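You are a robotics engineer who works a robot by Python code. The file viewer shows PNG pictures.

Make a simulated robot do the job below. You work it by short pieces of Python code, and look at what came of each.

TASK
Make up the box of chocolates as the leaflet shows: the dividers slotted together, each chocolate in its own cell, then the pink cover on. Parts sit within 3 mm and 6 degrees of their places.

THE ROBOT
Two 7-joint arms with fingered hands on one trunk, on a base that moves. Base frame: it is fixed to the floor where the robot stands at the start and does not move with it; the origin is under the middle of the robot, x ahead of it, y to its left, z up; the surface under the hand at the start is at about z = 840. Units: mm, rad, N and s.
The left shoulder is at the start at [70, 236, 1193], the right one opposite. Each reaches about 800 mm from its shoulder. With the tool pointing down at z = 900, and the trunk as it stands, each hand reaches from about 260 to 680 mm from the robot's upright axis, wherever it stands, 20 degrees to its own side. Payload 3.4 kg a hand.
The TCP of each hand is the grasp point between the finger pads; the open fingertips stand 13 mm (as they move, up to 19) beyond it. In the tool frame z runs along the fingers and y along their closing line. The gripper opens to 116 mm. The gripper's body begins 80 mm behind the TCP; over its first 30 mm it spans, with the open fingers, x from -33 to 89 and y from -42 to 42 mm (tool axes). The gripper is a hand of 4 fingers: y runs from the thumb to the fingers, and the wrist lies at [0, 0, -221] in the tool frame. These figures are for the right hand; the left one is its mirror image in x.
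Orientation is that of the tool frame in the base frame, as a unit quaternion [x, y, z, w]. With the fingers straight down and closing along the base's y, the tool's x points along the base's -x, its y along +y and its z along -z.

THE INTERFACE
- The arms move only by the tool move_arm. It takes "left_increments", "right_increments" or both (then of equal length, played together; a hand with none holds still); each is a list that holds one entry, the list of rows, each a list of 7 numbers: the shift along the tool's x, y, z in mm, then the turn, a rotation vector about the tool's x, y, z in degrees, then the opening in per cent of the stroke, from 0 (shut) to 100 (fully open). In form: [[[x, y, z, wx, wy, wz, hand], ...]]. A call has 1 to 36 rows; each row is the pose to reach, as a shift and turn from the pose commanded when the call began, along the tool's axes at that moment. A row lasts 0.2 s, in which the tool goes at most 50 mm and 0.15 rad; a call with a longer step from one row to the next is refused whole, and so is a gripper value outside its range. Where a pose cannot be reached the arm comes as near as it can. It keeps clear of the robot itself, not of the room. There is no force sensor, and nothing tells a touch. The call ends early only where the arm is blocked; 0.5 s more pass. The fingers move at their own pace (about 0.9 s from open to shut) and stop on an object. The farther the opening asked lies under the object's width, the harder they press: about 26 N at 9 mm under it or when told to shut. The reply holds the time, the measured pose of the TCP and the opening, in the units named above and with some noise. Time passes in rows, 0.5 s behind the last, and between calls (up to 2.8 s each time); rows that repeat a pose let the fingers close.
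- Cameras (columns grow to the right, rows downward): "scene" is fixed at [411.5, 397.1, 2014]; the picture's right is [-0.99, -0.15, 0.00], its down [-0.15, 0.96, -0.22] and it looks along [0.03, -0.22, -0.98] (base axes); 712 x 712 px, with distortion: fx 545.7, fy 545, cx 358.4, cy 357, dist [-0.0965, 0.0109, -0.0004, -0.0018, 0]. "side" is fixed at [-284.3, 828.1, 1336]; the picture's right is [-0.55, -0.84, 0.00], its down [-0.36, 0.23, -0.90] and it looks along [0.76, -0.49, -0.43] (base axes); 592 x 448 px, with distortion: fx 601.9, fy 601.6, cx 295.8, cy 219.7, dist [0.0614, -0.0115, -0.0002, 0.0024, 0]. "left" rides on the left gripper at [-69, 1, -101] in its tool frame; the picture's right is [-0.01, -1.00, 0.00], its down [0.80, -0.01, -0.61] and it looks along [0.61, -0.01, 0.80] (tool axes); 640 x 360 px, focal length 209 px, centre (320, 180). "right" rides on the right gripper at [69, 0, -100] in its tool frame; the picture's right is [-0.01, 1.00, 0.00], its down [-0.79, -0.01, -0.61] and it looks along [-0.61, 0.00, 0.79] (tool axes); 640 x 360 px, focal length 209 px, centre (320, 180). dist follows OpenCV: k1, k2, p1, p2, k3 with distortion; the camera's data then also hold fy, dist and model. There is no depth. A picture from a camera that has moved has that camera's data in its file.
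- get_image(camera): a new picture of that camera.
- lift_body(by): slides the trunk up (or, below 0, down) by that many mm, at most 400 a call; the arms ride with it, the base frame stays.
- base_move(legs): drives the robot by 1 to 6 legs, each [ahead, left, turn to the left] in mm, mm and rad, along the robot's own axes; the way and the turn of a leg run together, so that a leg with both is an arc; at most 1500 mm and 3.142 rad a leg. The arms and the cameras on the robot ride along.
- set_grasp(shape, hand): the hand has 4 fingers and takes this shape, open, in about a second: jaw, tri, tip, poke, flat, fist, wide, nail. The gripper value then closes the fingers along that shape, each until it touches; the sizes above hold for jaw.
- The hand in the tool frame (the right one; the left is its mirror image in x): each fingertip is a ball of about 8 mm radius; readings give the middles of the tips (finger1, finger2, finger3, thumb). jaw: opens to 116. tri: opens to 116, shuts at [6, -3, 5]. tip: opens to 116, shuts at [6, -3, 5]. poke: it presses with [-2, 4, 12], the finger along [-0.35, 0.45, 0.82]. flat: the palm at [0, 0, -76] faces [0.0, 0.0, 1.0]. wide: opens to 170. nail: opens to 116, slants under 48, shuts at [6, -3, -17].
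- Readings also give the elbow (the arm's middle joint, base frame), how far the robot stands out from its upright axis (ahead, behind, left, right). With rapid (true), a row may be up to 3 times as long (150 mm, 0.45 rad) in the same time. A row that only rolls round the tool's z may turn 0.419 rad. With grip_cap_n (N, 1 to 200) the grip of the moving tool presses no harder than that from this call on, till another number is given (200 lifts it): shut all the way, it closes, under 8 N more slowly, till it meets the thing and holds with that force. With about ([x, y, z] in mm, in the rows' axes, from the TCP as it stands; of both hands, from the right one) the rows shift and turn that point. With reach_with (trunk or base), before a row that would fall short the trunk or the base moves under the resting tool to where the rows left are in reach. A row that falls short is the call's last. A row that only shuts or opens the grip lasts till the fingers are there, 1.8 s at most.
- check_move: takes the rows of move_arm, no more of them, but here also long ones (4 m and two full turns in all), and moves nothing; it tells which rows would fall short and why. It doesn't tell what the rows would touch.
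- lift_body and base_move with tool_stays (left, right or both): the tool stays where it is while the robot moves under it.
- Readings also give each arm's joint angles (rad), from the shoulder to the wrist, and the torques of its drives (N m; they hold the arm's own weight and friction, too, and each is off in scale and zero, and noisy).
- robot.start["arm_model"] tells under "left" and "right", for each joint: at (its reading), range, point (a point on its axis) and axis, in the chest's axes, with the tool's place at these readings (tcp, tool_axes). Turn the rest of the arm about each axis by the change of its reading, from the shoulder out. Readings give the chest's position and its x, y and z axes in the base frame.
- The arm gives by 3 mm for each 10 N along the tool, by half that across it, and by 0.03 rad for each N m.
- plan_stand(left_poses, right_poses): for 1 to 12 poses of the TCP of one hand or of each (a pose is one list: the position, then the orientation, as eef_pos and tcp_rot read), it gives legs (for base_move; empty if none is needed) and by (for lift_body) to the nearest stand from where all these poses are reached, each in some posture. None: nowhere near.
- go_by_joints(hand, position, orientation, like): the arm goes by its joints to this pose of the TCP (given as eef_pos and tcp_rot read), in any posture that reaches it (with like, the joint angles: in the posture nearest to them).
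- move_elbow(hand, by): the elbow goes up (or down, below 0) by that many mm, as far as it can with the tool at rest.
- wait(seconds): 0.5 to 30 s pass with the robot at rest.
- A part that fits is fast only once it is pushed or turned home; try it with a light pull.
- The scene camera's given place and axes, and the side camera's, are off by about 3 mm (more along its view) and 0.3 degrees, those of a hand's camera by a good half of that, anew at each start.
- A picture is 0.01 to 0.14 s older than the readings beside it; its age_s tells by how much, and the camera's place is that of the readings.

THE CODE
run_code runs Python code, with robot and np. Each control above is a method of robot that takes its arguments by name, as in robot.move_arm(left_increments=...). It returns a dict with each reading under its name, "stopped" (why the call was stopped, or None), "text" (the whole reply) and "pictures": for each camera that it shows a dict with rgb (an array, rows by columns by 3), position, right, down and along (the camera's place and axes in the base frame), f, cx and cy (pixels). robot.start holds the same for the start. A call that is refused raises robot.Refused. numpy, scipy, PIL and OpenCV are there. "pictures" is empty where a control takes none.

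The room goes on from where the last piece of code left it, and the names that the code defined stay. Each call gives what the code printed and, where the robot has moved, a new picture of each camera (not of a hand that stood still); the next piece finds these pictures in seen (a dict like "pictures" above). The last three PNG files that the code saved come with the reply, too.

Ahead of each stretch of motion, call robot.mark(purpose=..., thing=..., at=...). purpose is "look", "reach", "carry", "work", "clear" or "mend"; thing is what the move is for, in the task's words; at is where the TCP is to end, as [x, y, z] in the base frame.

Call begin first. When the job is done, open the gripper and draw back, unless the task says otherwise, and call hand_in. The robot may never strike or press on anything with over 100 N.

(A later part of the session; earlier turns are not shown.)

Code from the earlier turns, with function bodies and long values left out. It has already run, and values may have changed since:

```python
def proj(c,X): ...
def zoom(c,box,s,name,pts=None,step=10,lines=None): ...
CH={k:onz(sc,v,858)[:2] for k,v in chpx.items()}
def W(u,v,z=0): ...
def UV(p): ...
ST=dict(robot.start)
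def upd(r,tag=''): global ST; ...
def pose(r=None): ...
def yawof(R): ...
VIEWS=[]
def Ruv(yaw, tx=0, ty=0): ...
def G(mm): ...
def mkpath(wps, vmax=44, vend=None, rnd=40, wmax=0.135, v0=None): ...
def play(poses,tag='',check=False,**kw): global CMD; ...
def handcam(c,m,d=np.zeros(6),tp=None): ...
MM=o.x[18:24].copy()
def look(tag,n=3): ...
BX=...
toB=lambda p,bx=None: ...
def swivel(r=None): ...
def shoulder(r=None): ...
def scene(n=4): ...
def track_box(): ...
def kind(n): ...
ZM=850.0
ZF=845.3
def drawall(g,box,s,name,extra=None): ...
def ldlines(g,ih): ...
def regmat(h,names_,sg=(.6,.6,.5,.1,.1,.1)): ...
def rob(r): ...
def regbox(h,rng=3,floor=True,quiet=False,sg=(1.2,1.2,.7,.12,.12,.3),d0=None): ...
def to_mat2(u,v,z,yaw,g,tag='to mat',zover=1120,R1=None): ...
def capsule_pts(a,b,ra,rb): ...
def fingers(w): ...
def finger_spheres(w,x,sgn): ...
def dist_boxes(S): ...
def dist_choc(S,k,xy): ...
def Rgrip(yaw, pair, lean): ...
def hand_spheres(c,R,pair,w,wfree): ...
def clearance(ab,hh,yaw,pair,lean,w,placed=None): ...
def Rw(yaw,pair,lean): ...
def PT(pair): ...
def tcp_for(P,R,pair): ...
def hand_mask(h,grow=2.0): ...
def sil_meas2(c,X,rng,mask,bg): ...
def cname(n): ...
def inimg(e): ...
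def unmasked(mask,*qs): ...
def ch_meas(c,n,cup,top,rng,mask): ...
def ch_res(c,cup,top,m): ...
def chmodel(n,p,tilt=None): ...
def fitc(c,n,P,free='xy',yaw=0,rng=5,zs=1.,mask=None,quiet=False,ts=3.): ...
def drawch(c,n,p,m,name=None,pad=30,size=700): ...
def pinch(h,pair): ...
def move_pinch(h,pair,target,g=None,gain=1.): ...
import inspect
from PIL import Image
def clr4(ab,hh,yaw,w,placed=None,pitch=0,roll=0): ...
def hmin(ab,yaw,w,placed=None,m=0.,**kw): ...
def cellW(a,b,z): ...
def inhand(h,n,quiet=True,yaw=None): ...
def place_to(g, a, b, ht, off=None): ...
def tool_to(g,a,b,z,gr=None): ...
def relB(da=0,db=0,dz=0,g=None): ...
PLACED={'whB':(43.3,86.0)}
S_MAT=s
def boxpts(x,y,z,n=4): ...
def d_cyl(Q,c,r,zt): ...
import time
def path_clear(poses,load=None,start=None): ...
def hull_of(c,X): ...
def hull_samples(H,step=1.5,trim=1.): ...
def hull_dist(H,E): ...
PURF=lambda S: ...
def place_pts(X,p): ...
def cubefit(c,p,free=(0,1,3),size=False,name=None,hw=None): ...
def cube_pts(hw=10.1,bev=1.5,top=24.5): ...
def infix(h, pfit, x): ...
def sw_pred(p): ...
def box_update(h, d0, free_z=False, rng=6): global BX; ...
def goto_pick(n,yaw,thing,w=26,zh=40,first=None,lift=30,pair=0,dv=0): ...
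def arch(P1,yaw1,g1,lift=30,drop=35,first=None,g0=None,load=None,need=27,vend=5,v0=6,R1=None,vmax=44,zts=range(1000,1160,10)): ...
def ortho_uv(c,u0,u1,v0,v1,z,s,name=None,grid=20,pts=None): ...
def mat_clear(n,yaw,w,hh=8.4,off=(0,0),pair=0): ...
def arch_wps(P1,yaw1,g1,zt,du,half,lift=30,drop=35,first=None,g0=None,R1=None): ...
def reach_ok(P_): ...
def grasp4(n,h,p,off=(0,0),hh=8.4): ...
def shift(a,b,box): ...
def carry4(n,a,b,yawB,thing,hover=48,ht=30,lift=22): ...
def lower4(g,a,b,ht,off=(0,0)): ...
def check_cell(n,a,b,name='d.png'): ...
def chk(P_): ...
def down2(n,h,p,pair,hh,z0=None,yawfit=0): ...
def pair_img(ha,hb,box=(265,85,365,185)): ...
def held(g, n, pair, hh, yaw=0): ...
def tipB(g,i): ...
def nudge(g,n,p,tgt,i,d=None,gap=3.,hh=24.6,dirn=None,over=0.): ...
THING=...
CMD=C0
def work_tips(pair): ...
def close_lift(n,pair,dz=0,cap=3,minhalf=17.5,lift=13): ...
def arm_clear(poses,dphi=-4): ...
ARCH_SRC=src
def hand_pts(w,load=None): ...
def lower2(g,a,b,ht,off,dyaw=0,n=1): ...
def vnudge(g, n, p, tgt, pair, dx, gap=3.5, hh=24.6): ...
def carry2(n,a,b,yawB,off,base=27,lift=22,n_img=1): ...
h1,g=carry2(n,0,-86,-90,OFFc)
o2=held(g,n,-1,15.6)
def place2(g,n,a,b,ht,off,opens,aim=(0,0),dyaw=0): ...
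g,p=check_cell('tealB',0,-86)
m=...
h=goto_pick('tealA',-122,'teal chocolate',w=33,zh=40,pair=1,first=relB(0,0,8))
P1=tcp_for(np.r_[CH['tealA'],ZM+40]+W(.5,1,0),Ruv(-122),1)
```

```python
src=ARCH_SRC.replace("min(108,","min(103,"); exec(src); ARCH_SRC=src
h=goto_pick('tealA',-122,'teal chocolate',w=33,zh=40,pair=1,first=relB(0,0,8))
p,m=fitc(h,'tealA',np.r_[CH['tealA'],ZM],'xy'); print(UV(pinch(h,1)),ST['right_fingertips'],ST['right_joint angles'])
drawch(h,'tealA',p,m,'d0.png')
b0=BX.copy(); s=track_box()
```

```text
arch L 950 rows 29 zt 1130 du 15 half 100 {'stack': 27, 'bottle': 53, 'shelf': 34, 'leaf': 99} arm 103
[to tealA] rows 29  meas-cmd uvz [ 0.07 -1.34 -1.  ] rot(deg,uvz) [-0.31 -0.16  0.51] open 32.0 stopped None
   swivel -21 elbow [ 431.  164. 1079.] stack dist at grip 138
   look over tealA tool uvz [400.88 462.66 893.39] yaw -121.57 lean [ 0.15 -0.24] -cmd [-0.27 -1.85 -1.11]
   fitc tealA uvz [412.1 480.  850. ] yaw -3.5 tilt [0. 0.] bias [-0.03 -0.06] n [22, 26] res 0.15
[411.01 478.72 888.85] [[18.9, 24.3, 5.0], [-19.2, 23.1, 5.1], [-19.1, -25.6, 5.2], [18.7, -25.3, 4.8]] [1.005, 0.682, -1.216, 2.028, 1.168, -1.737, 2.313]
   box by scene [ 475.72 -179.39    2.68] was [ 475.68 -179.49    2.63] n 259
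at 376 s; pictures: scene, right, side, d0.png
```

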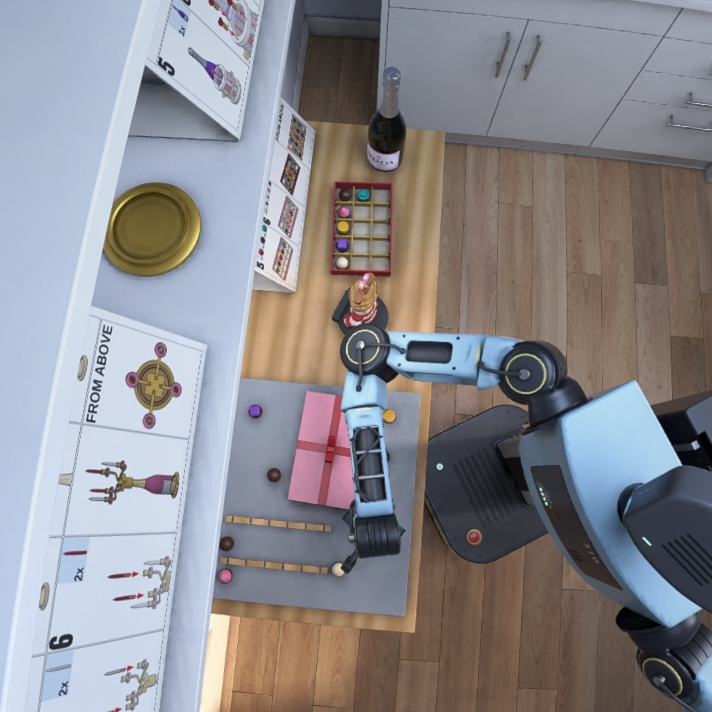

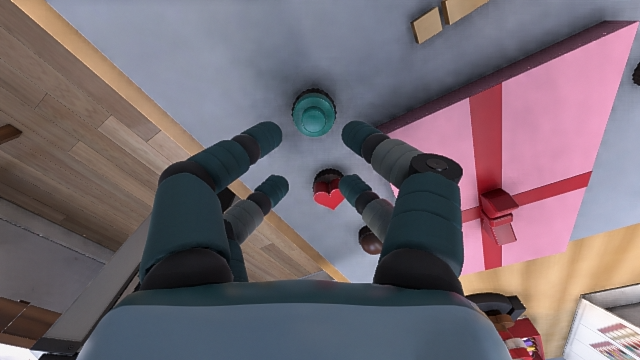

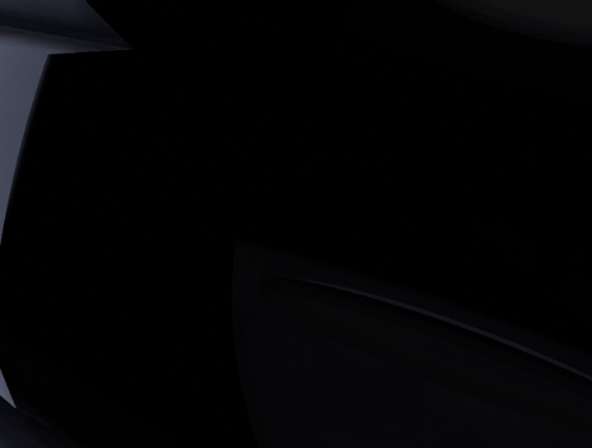

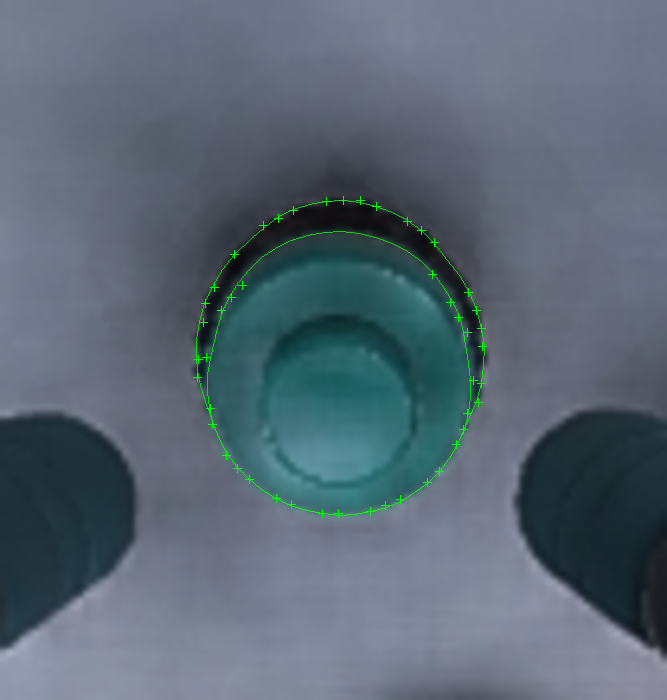

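```python
h,p,o=down2('tealA',h,p,1,15.5); H_HEART=h
zoom(h,(295,185,365,245),12,'d1.png',step=10)
```

```text
[down] rows 3  meas-cmd uvz [-1.3  -0.69  0.55] rot(deg,uvz) [-0.36 -0.06  0.51] open 32.0 stopped None
   look tealA at grip tool uvz [400.74 464.6  871.59] yaw -121.54 lean [-0.02 -0.29] -cmd [-1.51 -1.19  0.44]
   fitc tealA uvz [410.88 480.54 850.  ] yaw -3.5 tilt [0. 0.] bias [-0.    0.12] n [8, 20] res 0.12
   offset in tool [-0.08  0.1   1.51] tips h 17.0 by readings 17.1
at 377 s; pictures: scene, right, side, d.png, d1.png
```

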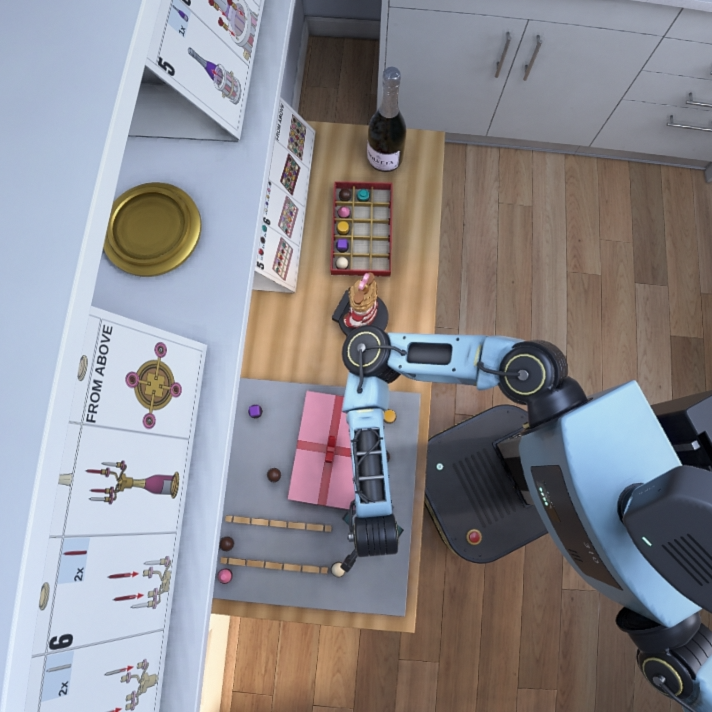

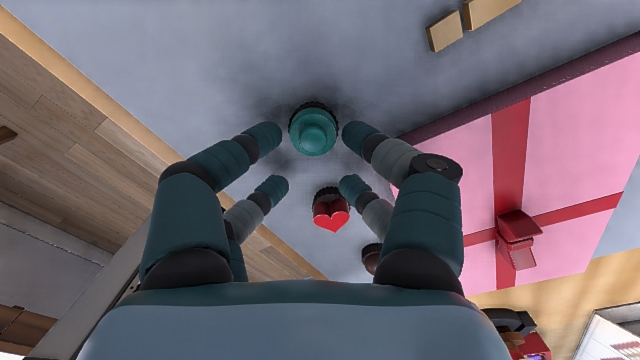

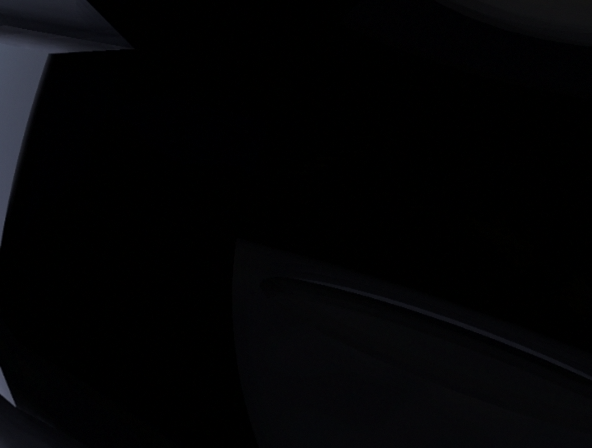

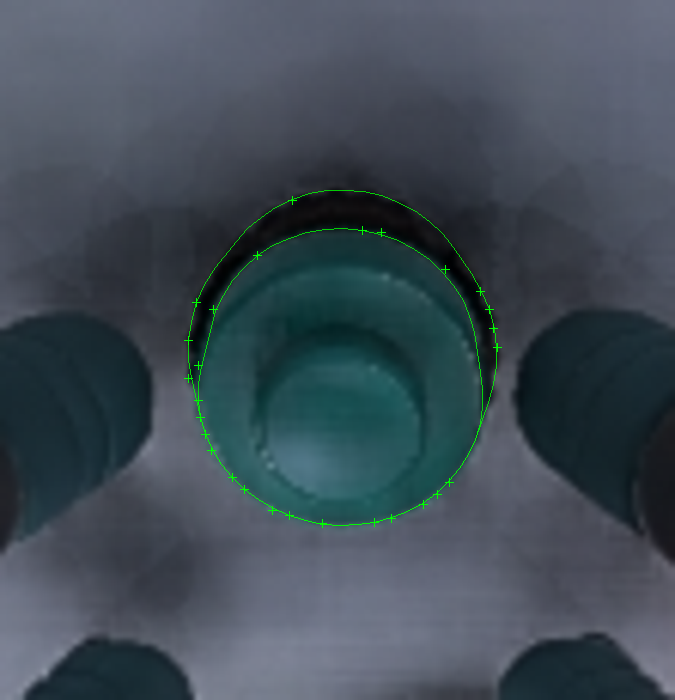

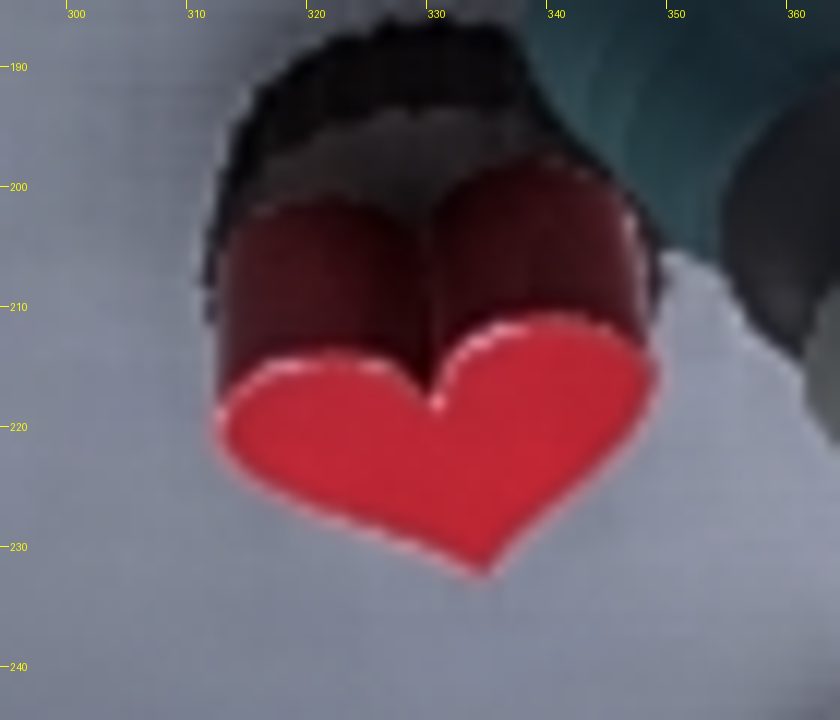

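```python
def circ(u,v,z,r): return np.array([W(u+r*np.cos(a),v+r*np.sin(a),z) for a in np.radians(np.arange(0,361,10))])
vs=[[v for v in VIEWS if v['tag']==t][-1] for t in ('over yelB','over FL')]
ims=[]
for v in vs:
    c=handcam(v,MM); L=[proj(c,circ(456,28,z,r)) for z,r in ((880,30),(920,30),(950,30),(975,30))]
    ims.append(zoom(c,(400,0,640,360),3,None,step=0,lines=L))
s=scene(4); L=[proj(s,circ(456,28,z,r)) for z,r in ((900,30),(950,30),(1000,30),(1050,30))]
im=Image.new('RGB',(1440,1080)); im.paste(ims[0],(0,0)); im.paste(ims[1],(720,0)); im.save('d0.png')
zoom(S_MAT,(325,262,400,350),11,'d1.png',step=0,lines=L)
```

```text
at 377 s; pictures: d0.png, d1.png
```

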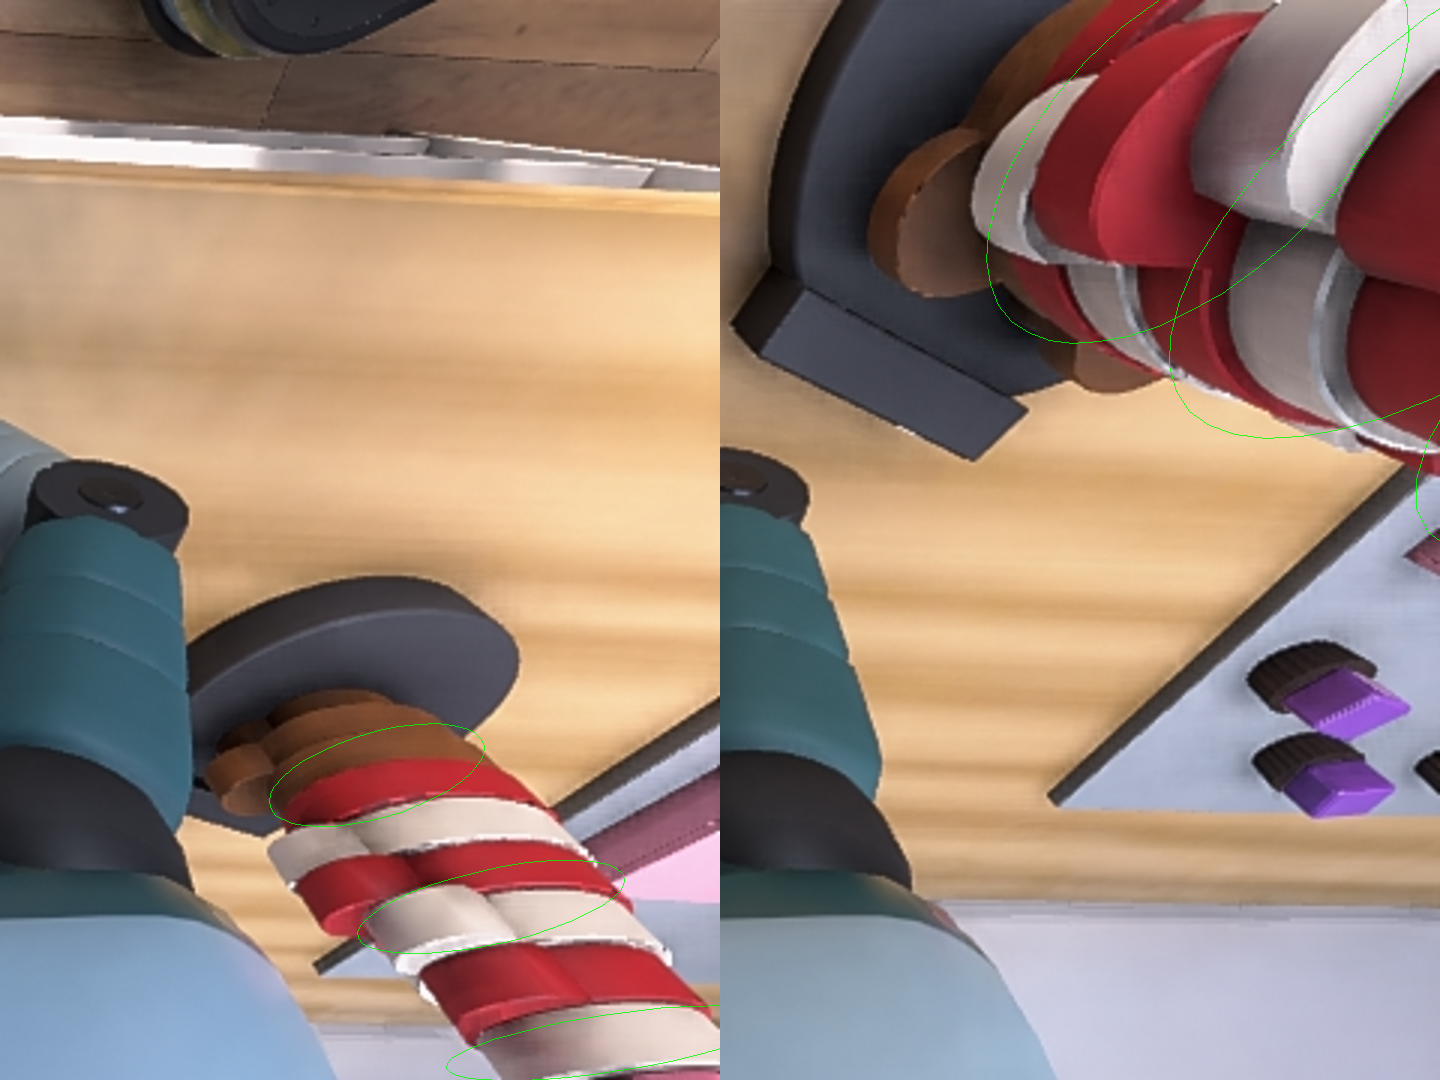

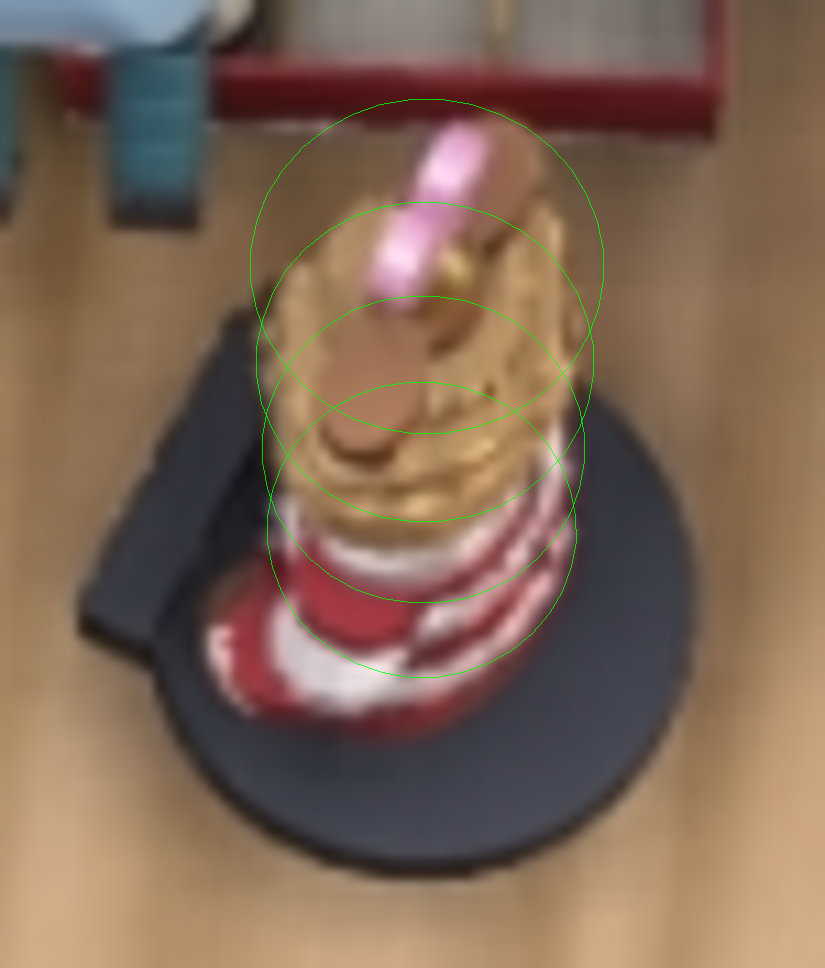

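```python
src=inspect.getsource(path_clear).replace("d_cyl(Q,(456,28),42,990),d_cyl(Q,(456,28),30,1085)","d_cyl(Q,(456,28),50,932),d_cyl(Q,(456,28),32,1085)"); exec(src); PC_SRC=src
n='tealA'
print('cell clearance',clearance((0,86),24.4,-110,1,0,30,placed={(43,87):'dome',(44,43):'pur'}) if False else '')
Rb=Ruv(BX[2]-110); Pq=tcp_for(cellW(0,86,ZF+24.4),Rb,1); print(path_clear([(Pq,Rb,G(30))],start=(Pq,Rb,G(30))))
S_=hand_spheres(np.r_[0,86,24.4],Rgrip(-110,1,0),1,30,30); print(dist_boxes(S_),dist_choc(S_,'dome',np.array([43.1,87])),dist_choc(S_,'pur',np.array([44,43])))
robot.mark(purpose='carry',thing='teal chocolate',at=[float(x) for x in Pq])
h=close_lift(n,1,dz=-1.5,cap=4,minhalf=17.5)
OFFc=held(h,n,1,15.6)
h1,g=carry2(n,0,86,-110,OFFc)
pair_img(h,h1); o2=held(g,n,1,15.6)
```

```text
cell clearance 
{'stack': 26, 'bottle': 183, 'shelf': 244, 'leaf': 102}
1.4999999999999982 4.83179921918085 13.018607091960684
[close] rows 4  meas-cmd uvz [-0.37 -1.85 -0.35] rot(deg,uvz) [-0.15 -0.21  0.35] open 13.1 stopped None
   378.8 [[19.3, 20.0, 5.2], [-18.7, 5.9, 4.6], [-19.5, -7.9, 5.1], [19.4, -19.9, 5.2]]
   look tealA closed tool uvz [400.81 464.14 868.9 ] yaw -121.68 lean [ 0.16 -0.15] -cmd [-1.43 -1.64 -0.75]
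[lift] rows 3  meas-cmd uvz [-1.56 -1.68  0.05] rot(deg,uvz) [-0.1  -0.05  0.35] open 15.0 stopped None
   379.9 [[19.2, 18.8, 4.8], [-18.8, 4.8, 4.0], [-19.0, -7.7, 3.6], [18.4, -19.4, 3.9]]
   look tealA lifted tool uvz [400.78 463.85 882.57] yaw -121.62 lean [ 0.04 -0.08] -cmd [-1.46 -1.94 -0.08]
   shift [-0.37  0.49] 0.947
   held [18.35 -0.12 20.1 ] n [12, 20] in box [-34.48 661.24 862.45]
Traceback (most recent call last):
  File "code154", line 10, in <module>
    h1,g=carry2(n,0,86,-110,OFFc)
         ~~~~~~^^^^^^^^^^^^^^^^^^
  File "code147", line 7, in carry2
    play(P_,'to box',check=True); print('  ',ST['time'],ST['right_fingertips'],'swivel %.0f'%swivel())
    ~~~~^^^^^^^^^^^^^^^^^^^^^^^^
  File "code14", line 32, in play
    r=robot.check_move(right_increments=[rows_abs(CMD[0],CMD[1],poses[:36])]);
                                                                ~~~~~^^^^^
TypeError: 'NoneType' object is not subscriptable
at 380 s; pictures: scene, right, side, d.png
```

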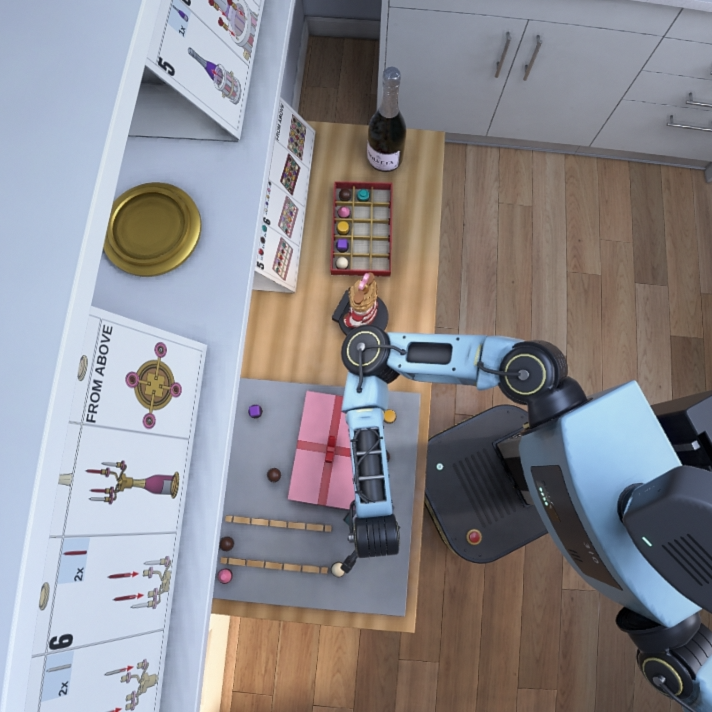

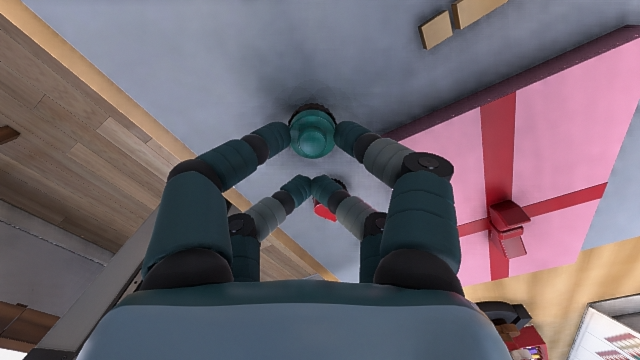

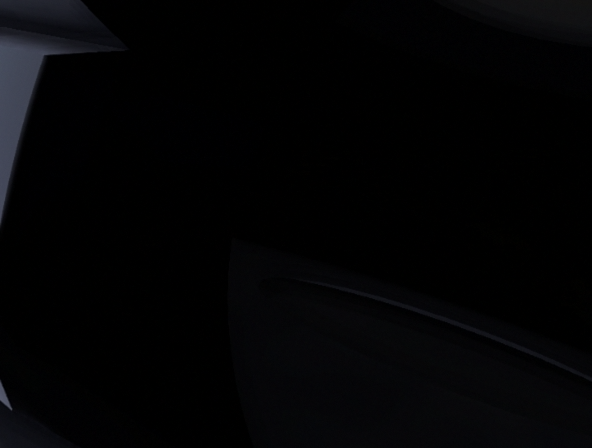

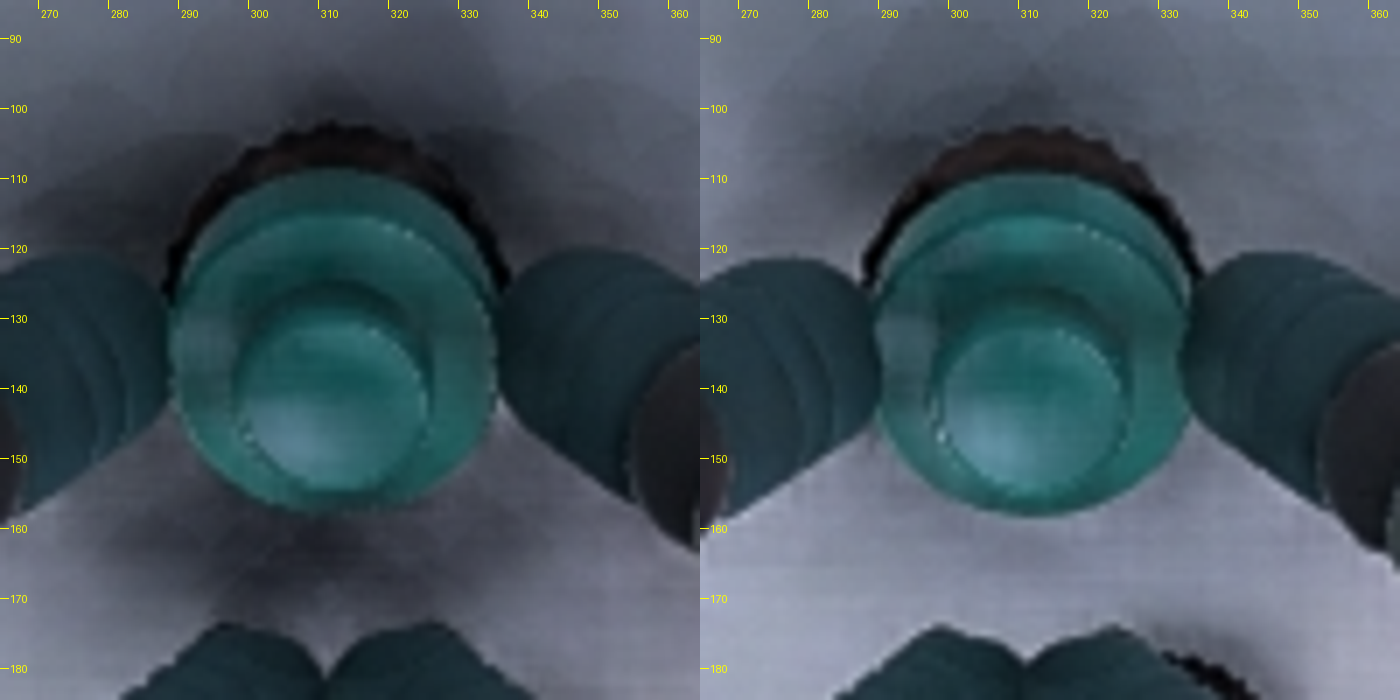

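```python
src=inspect.getsource(hand_pts).replace("boxpts((33,95),(-25,25),(-125,-80))","boxpts((33,92),(-16,16),(-125,-80))"); exec(src); HP_SRC=src
Rb=Ruv(BX[2]-110); P1=cellW(0,86,ZF+27)-Rb@OFFc+W(0,1.2,.5)
best=None
for lf in (22,60,100,140):
  for zt in (1130,1145):
    for u_ in (465,480):
      for vb in (-100,-120,-140):
        wps=[(CMD[0]+[0,0,lf+15],CMD[1],0),(W(u_,150,zt),Ruv(-115),0),(W(u_,vb,zt),Rb,0),(P1+W(0,-6,60),Rb,0),(P1,Rb,0)]
        P_=mkpath(wps,rnd=70,v0=7,vend=5); c=path_clear(P_,boxpts((4,34),(-15,15),(0,21))); a=arm_clear(P_); L=sum(np.linalg.norm(x[0]-y[0]) for x,y in zip([CMD]+wps,wps))
        if c['stack']>=27 and c['shelf']>=20 and a>=103 and reach_ok(P_)[0]>262 and (best is None or L<best[0]): best=(L,P_,lf,zt,u_,vb,c,a)
print(best[0],len(best[1]),best[2:])
play(best[1],'to box',check=True); print('  ',ST['time'],ST['right_fingertips'],'swivel %.0f'%swivel())
h1=look(n+' over cell',1); g=regbox(h1)
pair_img(h,h1); o2=held(g,n,1,15.6)
```

```text
972.1318610132869 29 (100, 1145, 465, -100, {'stack': 33, 'bottle': 181, 'shelf': 42, 'leaf': 117}, np.float64(112.29375250215354))
[to box] rows 29  meas-cmd uvz [-0.4  -1.92  1.  ] rot(deg,uvz) [-0.03 -0.16  0.1 ] open 15.0 stopped None
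   386.8 [[19.0, 19.2, 4.4], [-18.8, 4.8, 4.0], [-19.0, -7.7, 3.6], [18.4, -19.4, 3.9]] swivel 25
   look tealA over cell tool uvz [ 466.1  -110.85  893.12] yaw -107.18 lean [ 0.05 -0.03] -cmd [-0.24 -1.01  0.22]
   reg d [ 0.39 -0.21 -0.5  -0.04 -0.02 -0.27] n 93 96 sd [0.14 0.16 0.19] | tool in box [ -6.02  68.69 892.62] yaw -110.14 lean [ 0.07 -0.07]
   held [18.78  0.09 20.1 ] n [12, 26] in box [  0.55  86.26 872.5 ]
at 387 s; pictures: scene, right, side, d.png
```

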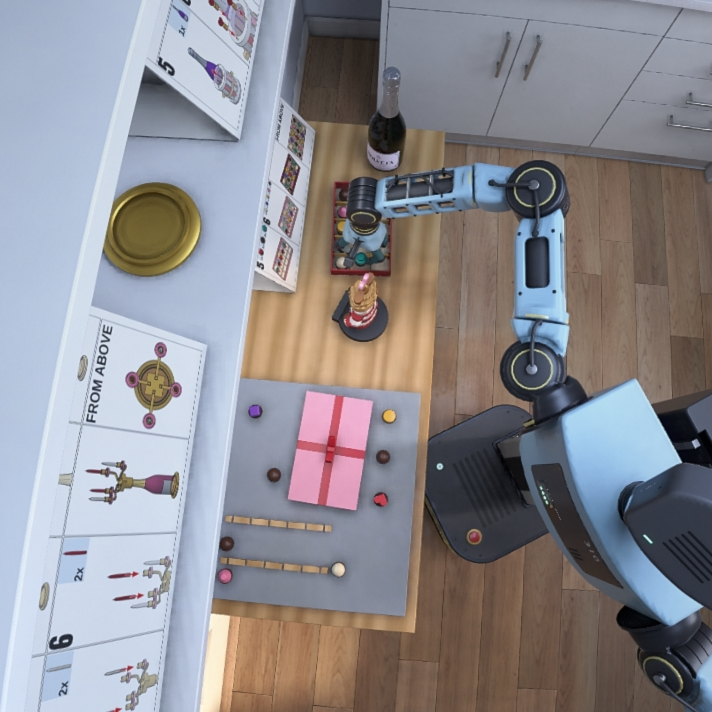

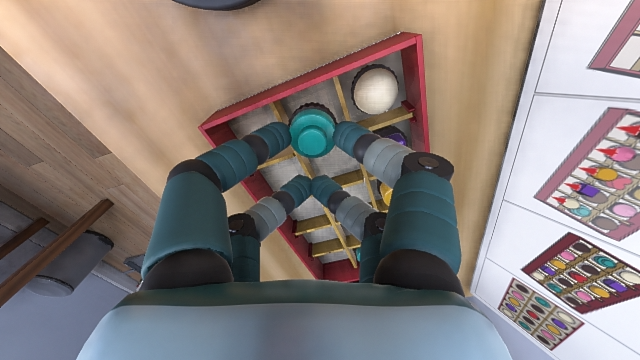

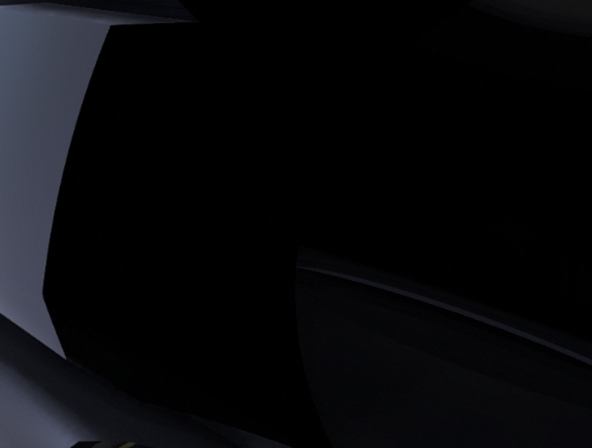

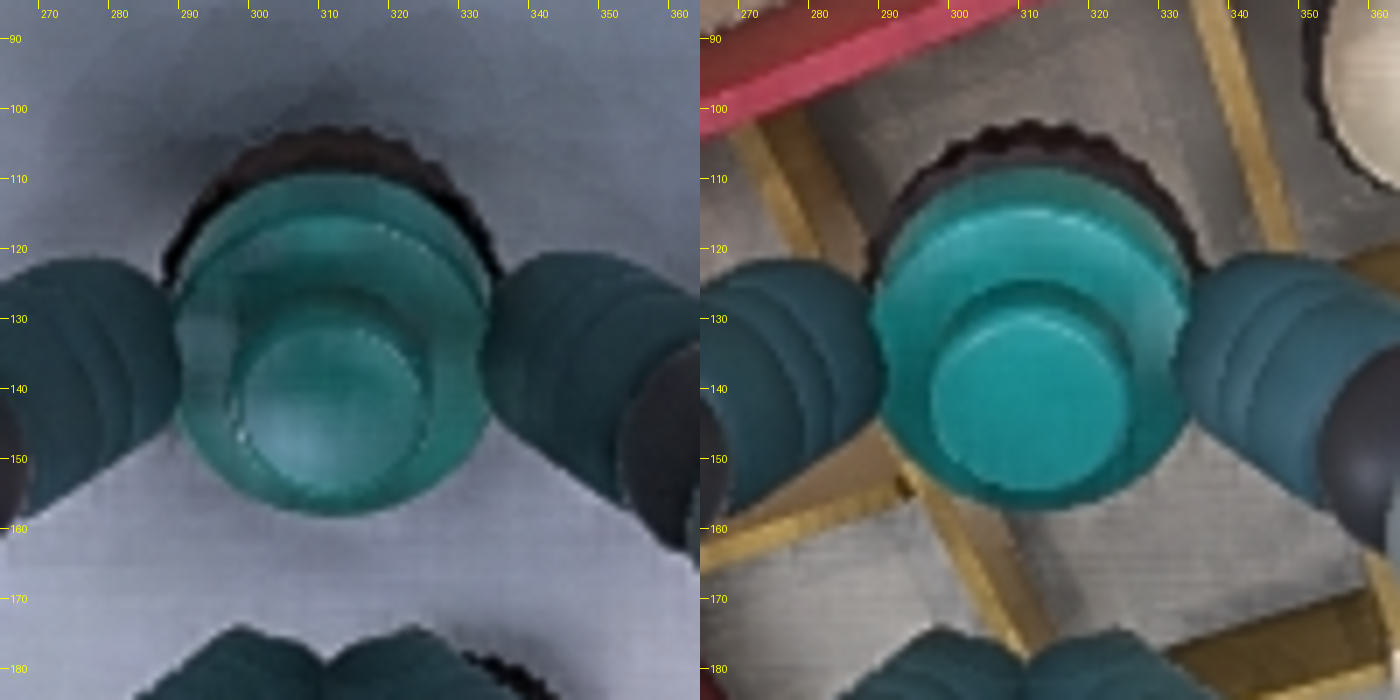

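```python
place2(g,'tealA',0,86,24.4,o2,(19.5,23,26.2,29.5))
g,p=check_cell('tealA',0,86)
for k in ('whB',):
    pp,m=fitc(g,k,cellW(*PLACED[k],ZF),'xy',quiet=True)
    if pp is not None: print(k,toB(pp[:3])[:2],[int(v[0].sum()) for v in m.values()])
```

```text
[down] rows 3  meas-cmd uvz [-0.48 -1.99 -1.48] rot(deg,uvz) [ 0.07 -0.09  0.1 ] open 15.0 stopped None
   look low tool uvz [ 464.97 -112.33  873.52] yaw -107.20 lean [0.04 0.02] -cmd [-0.84 -2.2  -1.26]
   reg d [ 0.99  0.96  0.06 -0.04 -0.01 -0.28] n 62 102 sd [0.12 0.16 0.16] | tool in box [ -6.56  68.41 873.58] yaw -110.16 lean [ 0.04 -0.02]
   centre [ 0.01 86.  ] base 8.2 tips h 23.5
[open] rows 4  meas-cmd uvz [-0.38 -2.   -1.38] rot(deg,uvz) [-0.03 -0.16  0.1 ] open 30.5 stopped None
   389.3 [[18.9, 21.3, 5.5], [-18.4, 23.5, 3.8], [-18.8, -23.7, 5.4], [17.9, -23.3, 4.2]]
   look tealA released tool uvz [ 465.05 -112.29  873.62] yaw -107.20 lean [ 0.09 -0.03] -cmd [-0.75 -2.17 -1.16]
   reg d [ 1.03  0.94 -0.07 -0.03 -0.01 -0.27] n 64 133 sd [0.12 0.17 0.16] | tool in box [ -6.44  68.42 873.55] yaw -110.15 lean [ 0.1  -0.06]
   fitc tealA uvz [471.94 -92.87 845.3 ] yaw -3.5 tilt [0. 0.] bias [ 0.24 -0.32] n [8, 32] res 0.31
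    tealA in box [ 0.27 86.6 ] error [0.27 0.6 ]
whB [43.03 86.58] [14, 34]
at 389 s; pictures: scene, right, side, d.png
```

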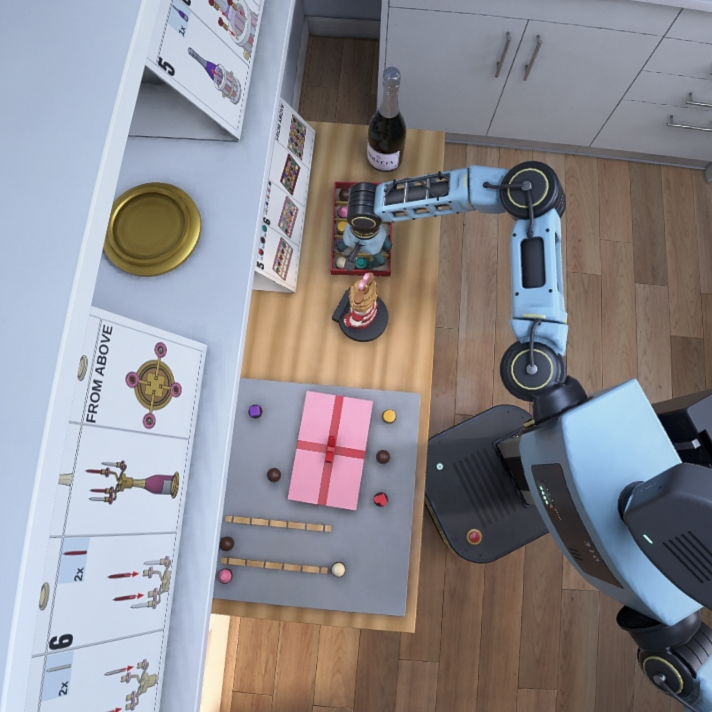

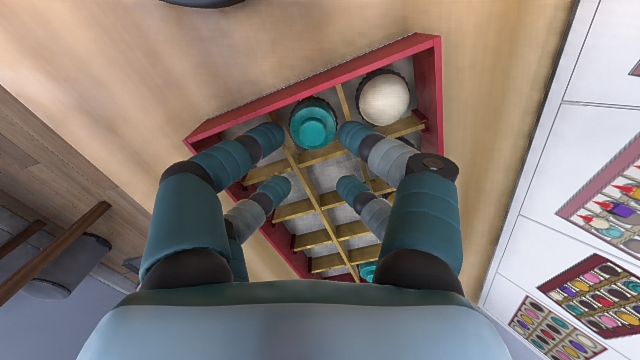

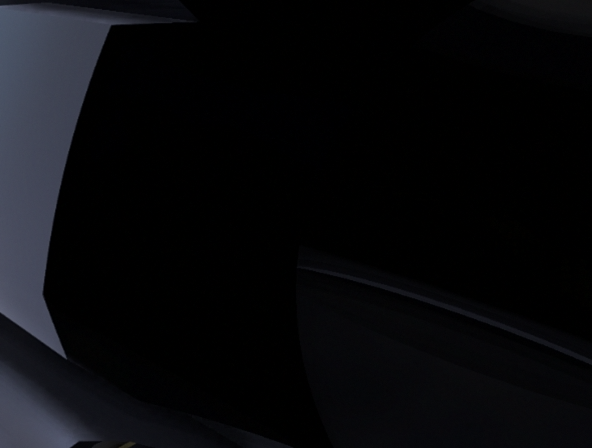

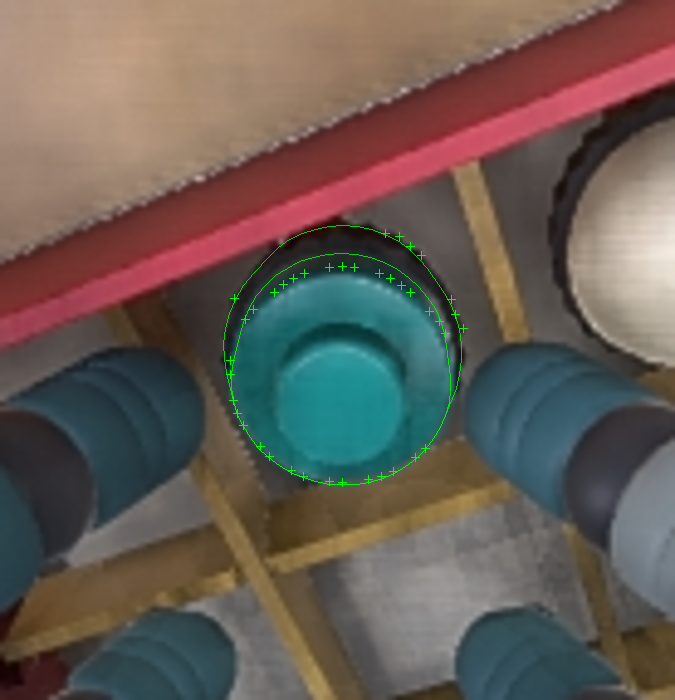

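```python
PLACED['tealA']=(.3,86.6); PLACED['whB']=(43,86.7)
robot.mark(purpose='clear',thing='teal chocolate',at=[float(x) for x in CMD[0]+[0,0,80]])
p0=pose()[0]; z0=ST['chest position'][2]
upd(robot.lift_body(by=80),'lift body'); print(ST['stopped'],UV(pose()[0]-p0),ST['chest position'],z0,ST['time'])
CMD=[CMD[0]+[0,0,80.],CMD[1],CMD[2]]; print(UV(pose()[0]-CMD[0]),UV(shoulder()),swivel())
for n in ('brC','brA'):
    for pair in (1,-1): print(n,pair,[(y,round(mat_clear(n,y,36,hh=8.3,pair=pair))) for y in range(60,-180,-15)])
```

```text
None [-0.27  0.52 80.  ] [-20.7, 360.7, 1272.5] 1192.2 390.8
[-0.65 -1.48 -1.38] [ 179.2   189.31 1272.38] 26.246195087632003
brC 1 [(60, -1), (45, 4), (30, 10), (15, 18), (0, 27), (-15, 23), (-30, 14), (-45, 7), (-60, 1), (-75, -2), (-90, -4), (-105, -8), (-120, -8), (-135, -8), (-150, -8), (-165, -8)]
brC -1 [(60, -8), (45, -8), (30, -8), (15, -8), (0, -8), (-15, -8), (-30, -8), (-45, -8), (-60, -8), (-75, -8), (-90, -6), (-105, -3), (-120, -1), (-135, 4), (-150, 10), (-165, 18)]
brA 1 [(60, -8), (45, -8), (30, -8), (15, -8), (0, -8), (-15, -8), (-30, -8), (-45, -8), (-60, -8), (-75, -8), (-90, -5), (-105, -2), (-120, 0), (-135, 5), (-150, 11), (-165, 19)]
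brA -1 [(60, 0), (45, 5), (30, 11), (15, 19), (0, 23), (-15, 22), (-30, 13), (-45, 8), (-60, 3), (-75, -1), (-90, -2), (-105, -7), (-120, -8), (-135, -8), (-150, -8), (-165, -8)]
at 391 s; pictures: scene, right, left, side
```

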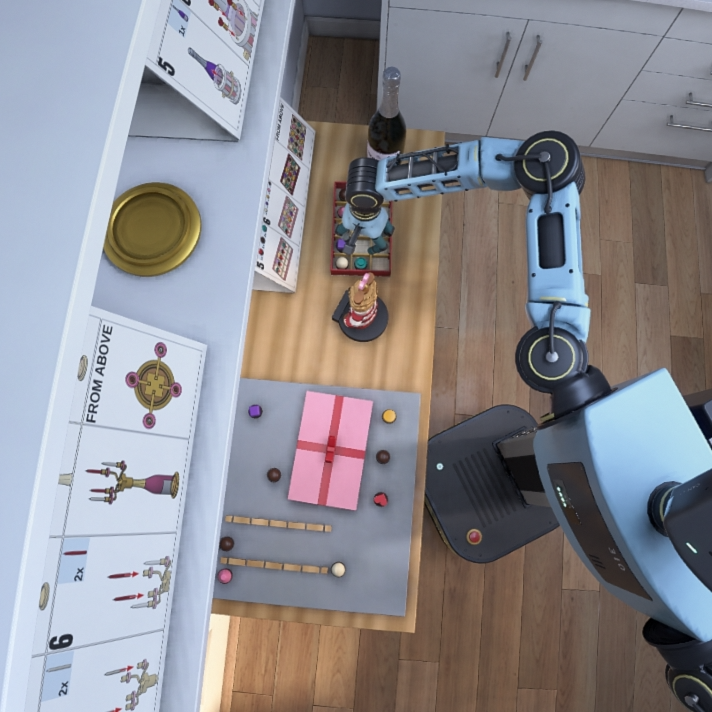

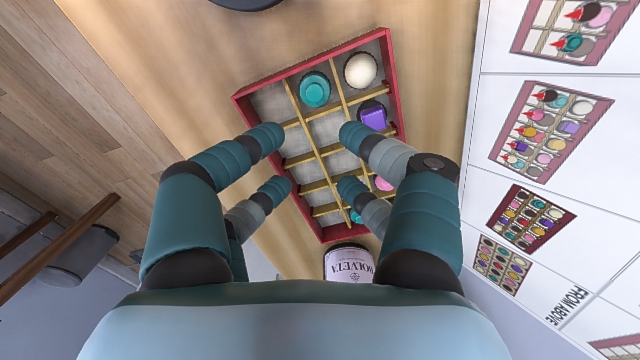

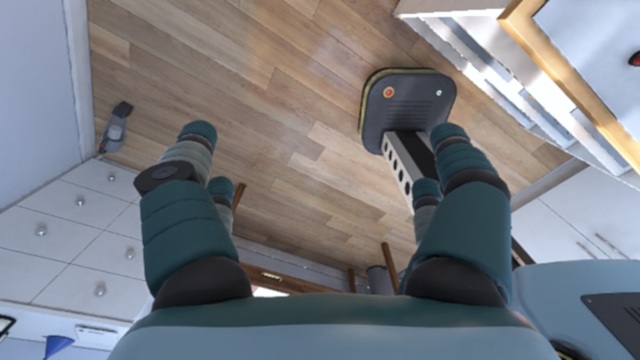

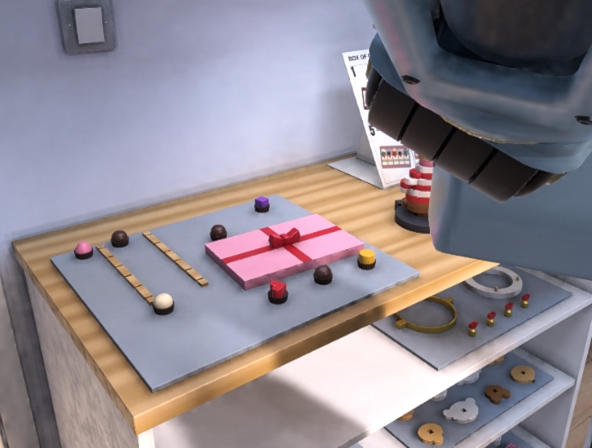

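```python
h=goto_pick('brC',-35,'brown chocolate',w=36,zh=38,pair=1,lift=10)
p,m=fitc(h,'brC',np.r_[CH['brC'],ZM],'xy'); print(UV(pinch(h,1)),ST['right_fingertips'],ST['right_joint angles'])
drawch(h,'brC',p,m,'d0.png')
b0=BX.copy(); s=track_box()
```

```text
Traceback (most recent call last):
  File "code158", line 2, in <module>
    h=goto_pick('brC',-35,'brown chocolate',w=36,zh=38,pair=1,lift=10)
  File "code102", line 5, in goto_pick
    P_=arch(P1,yaw,G(w),first=first,lift=lift)
RuntimeError: no path
at 391 s; pictures: none, as the robot has not moved
```

```python
RNG=np.random.default_rng(1)
def arch(P1,yaw1,g1,lift=30,drop=35,first=None,g0=None,load=None,need=27,vend=5,v0=6,R1=None,vmax=44,N=2500,verbose=True):
    s0=first or tuple(CMD); p0=UV(s0[0]); p1=UV(P1); y0=yawof(CMD[1]); y0=yaw1+((y0-yaw1+180)%360-180) if abs(y0-yaw1)>200 else y0
    f=lambda a:Ruv(y0+(yaw1-y0)*a); g0=CMD[2] if g0 is None else g0; Re=f(1) if R1 is None else R1; tomat=p1[1]>p0[1]
    pb,pm=(p0,p1) if tomat else (p1,p0); C=[]
    for k in range(N):
        zt=RNG.uniform(1005,1155); vb=RNG.uniform(max(pb[1]-15,-150),-35); vm=RNG.uniform(80,min(230,max(pm[1],130)))
        ub=RNG.uniform(430,590); um=ub+RNG.uniform(-25,60); lf=lift+RNG.choice([0,0,30,60,100]); dr=drop+RNG.choice([0,0,30,60])
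        a0,a1=RNG.choice([0,.15,.3]),RNG.choice([.6,.8,1.])
        tops=[W(ub,vb,zt),W(um,vm,zt)]; tops=tops if tomat else tops[::-1]
        wps=([first] if first else [])+[(s0[0]+[0,0,lf+15],CMD[1],g0),(tops[0],f(a0),g1),(tops[1],f(a1),g1),(P1+[0,0,dr],Re,g1),(P1,Re,g1)]
        C.append((sum(np.linalg.norm(a[0]-b[0]) for a,b in zip([CMD]+wps,wps)),wps))
    C.sort(key=lambda c:c[0]); ends=[path_clear([tuple(CMD)],load),path_clear([(P1,Re,g1)],load,start=(P1,Re,g1))]
    lim=dict(stack=min(need,*[e['stack']-2 for e in ends]),bottle=min(30,*[e['bottle']-2 for e in ends]),shelf=20,leaf=min(45,*[e['leaf']-3 for e in ends]))
    alim=min(105,arm_clear([(P1,Re,g1)])-2,arm_clear([tuple(CMD)])-3); rlim=min(265,reach_ok([(P1,Re,g1)])[0]-8); tries=0
    for L,wps in C:
        P_=mkpath(wps,rnd=70,v0=v0,vend=vend,vmax=vmax)
        if len(P_)>36 or reach_ok(P_)[0]<rlim: continue
        c=path_clear(P_,load)
        if any(c[k]<lim[k] for k in lim): continue
        a=arm_clear(P_)
        if a<alim: continue
        t=chk(P_); tries+=1
        if 'every row' not in t:
            if tries>6: raise RuntimeError(t)
            continue
        print('   arch L %.0f rows %d'%(L,len(P_)),[UV(w[0]).round() for w in wps[-4:-2]],c,'arm %.0f'%a); return P_
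    raise RuntimeError('no path %s %s'%(lim,alim))
t0=time.time()
h=goto_pick('brC',-35,'brown chocolate',w=36,zh=38,pair=1,lift=10); print(time.time()-t0)
p,m=fitc(h,'brC',np.r_[CH['brC'],ZM],'xy'); print(UV(pinch(h,1)),ST['right_fingertips'],ST['right_joint angles'])
drawch(h,'brC',p,m,'d0.png')
b0=BX.copy(); s=track_box()
```

```text
arch L 649 rows 23 [array([ 582.,  -61., 1021.]), array([ 599.,  111., 1021.])] {'stack': 28, 'bottle': 188, 'shelf': 94, 'leaf': 66} arm 153
[to brC] rows 23  meas-cmd uvz [ 0.54 -1.53  0.4 ] rot(deg,uvz) [0.   0.   0.07] open 36.3 stopped None
   swivel -3 elbow [ 440.  147. 1192.] stack dist at grip 174
   look over brC tool uvz [627.77 375.56 892.76] yaw -34.93 lean [-0.1  -0.09] -cmd [ 0.09 -2.02  0.26]
21.880136013031006
   fitc brC uvz [611.53 387.75 850.  ] yaw -3.5 tilt [0. 0.] bias [-0.3  0. ] n [35] res 0.21
[612.3  386.6  888.27] [[18.3, 26.7, 4.9], [-18.9, 25.9, 5.4], [-19.2, -25.3, 5.1], [18.7, -25.9, 3.7]] [1.171, 0.771, -1.436, 1.22, 1.351, -1.335, 0.021]
   box by scene [ 475.57 -179.44    2.62] was [ 475.72 -179.39    2.68] n 236
at 396 s; pictures: scene, right, side, d0.png
```

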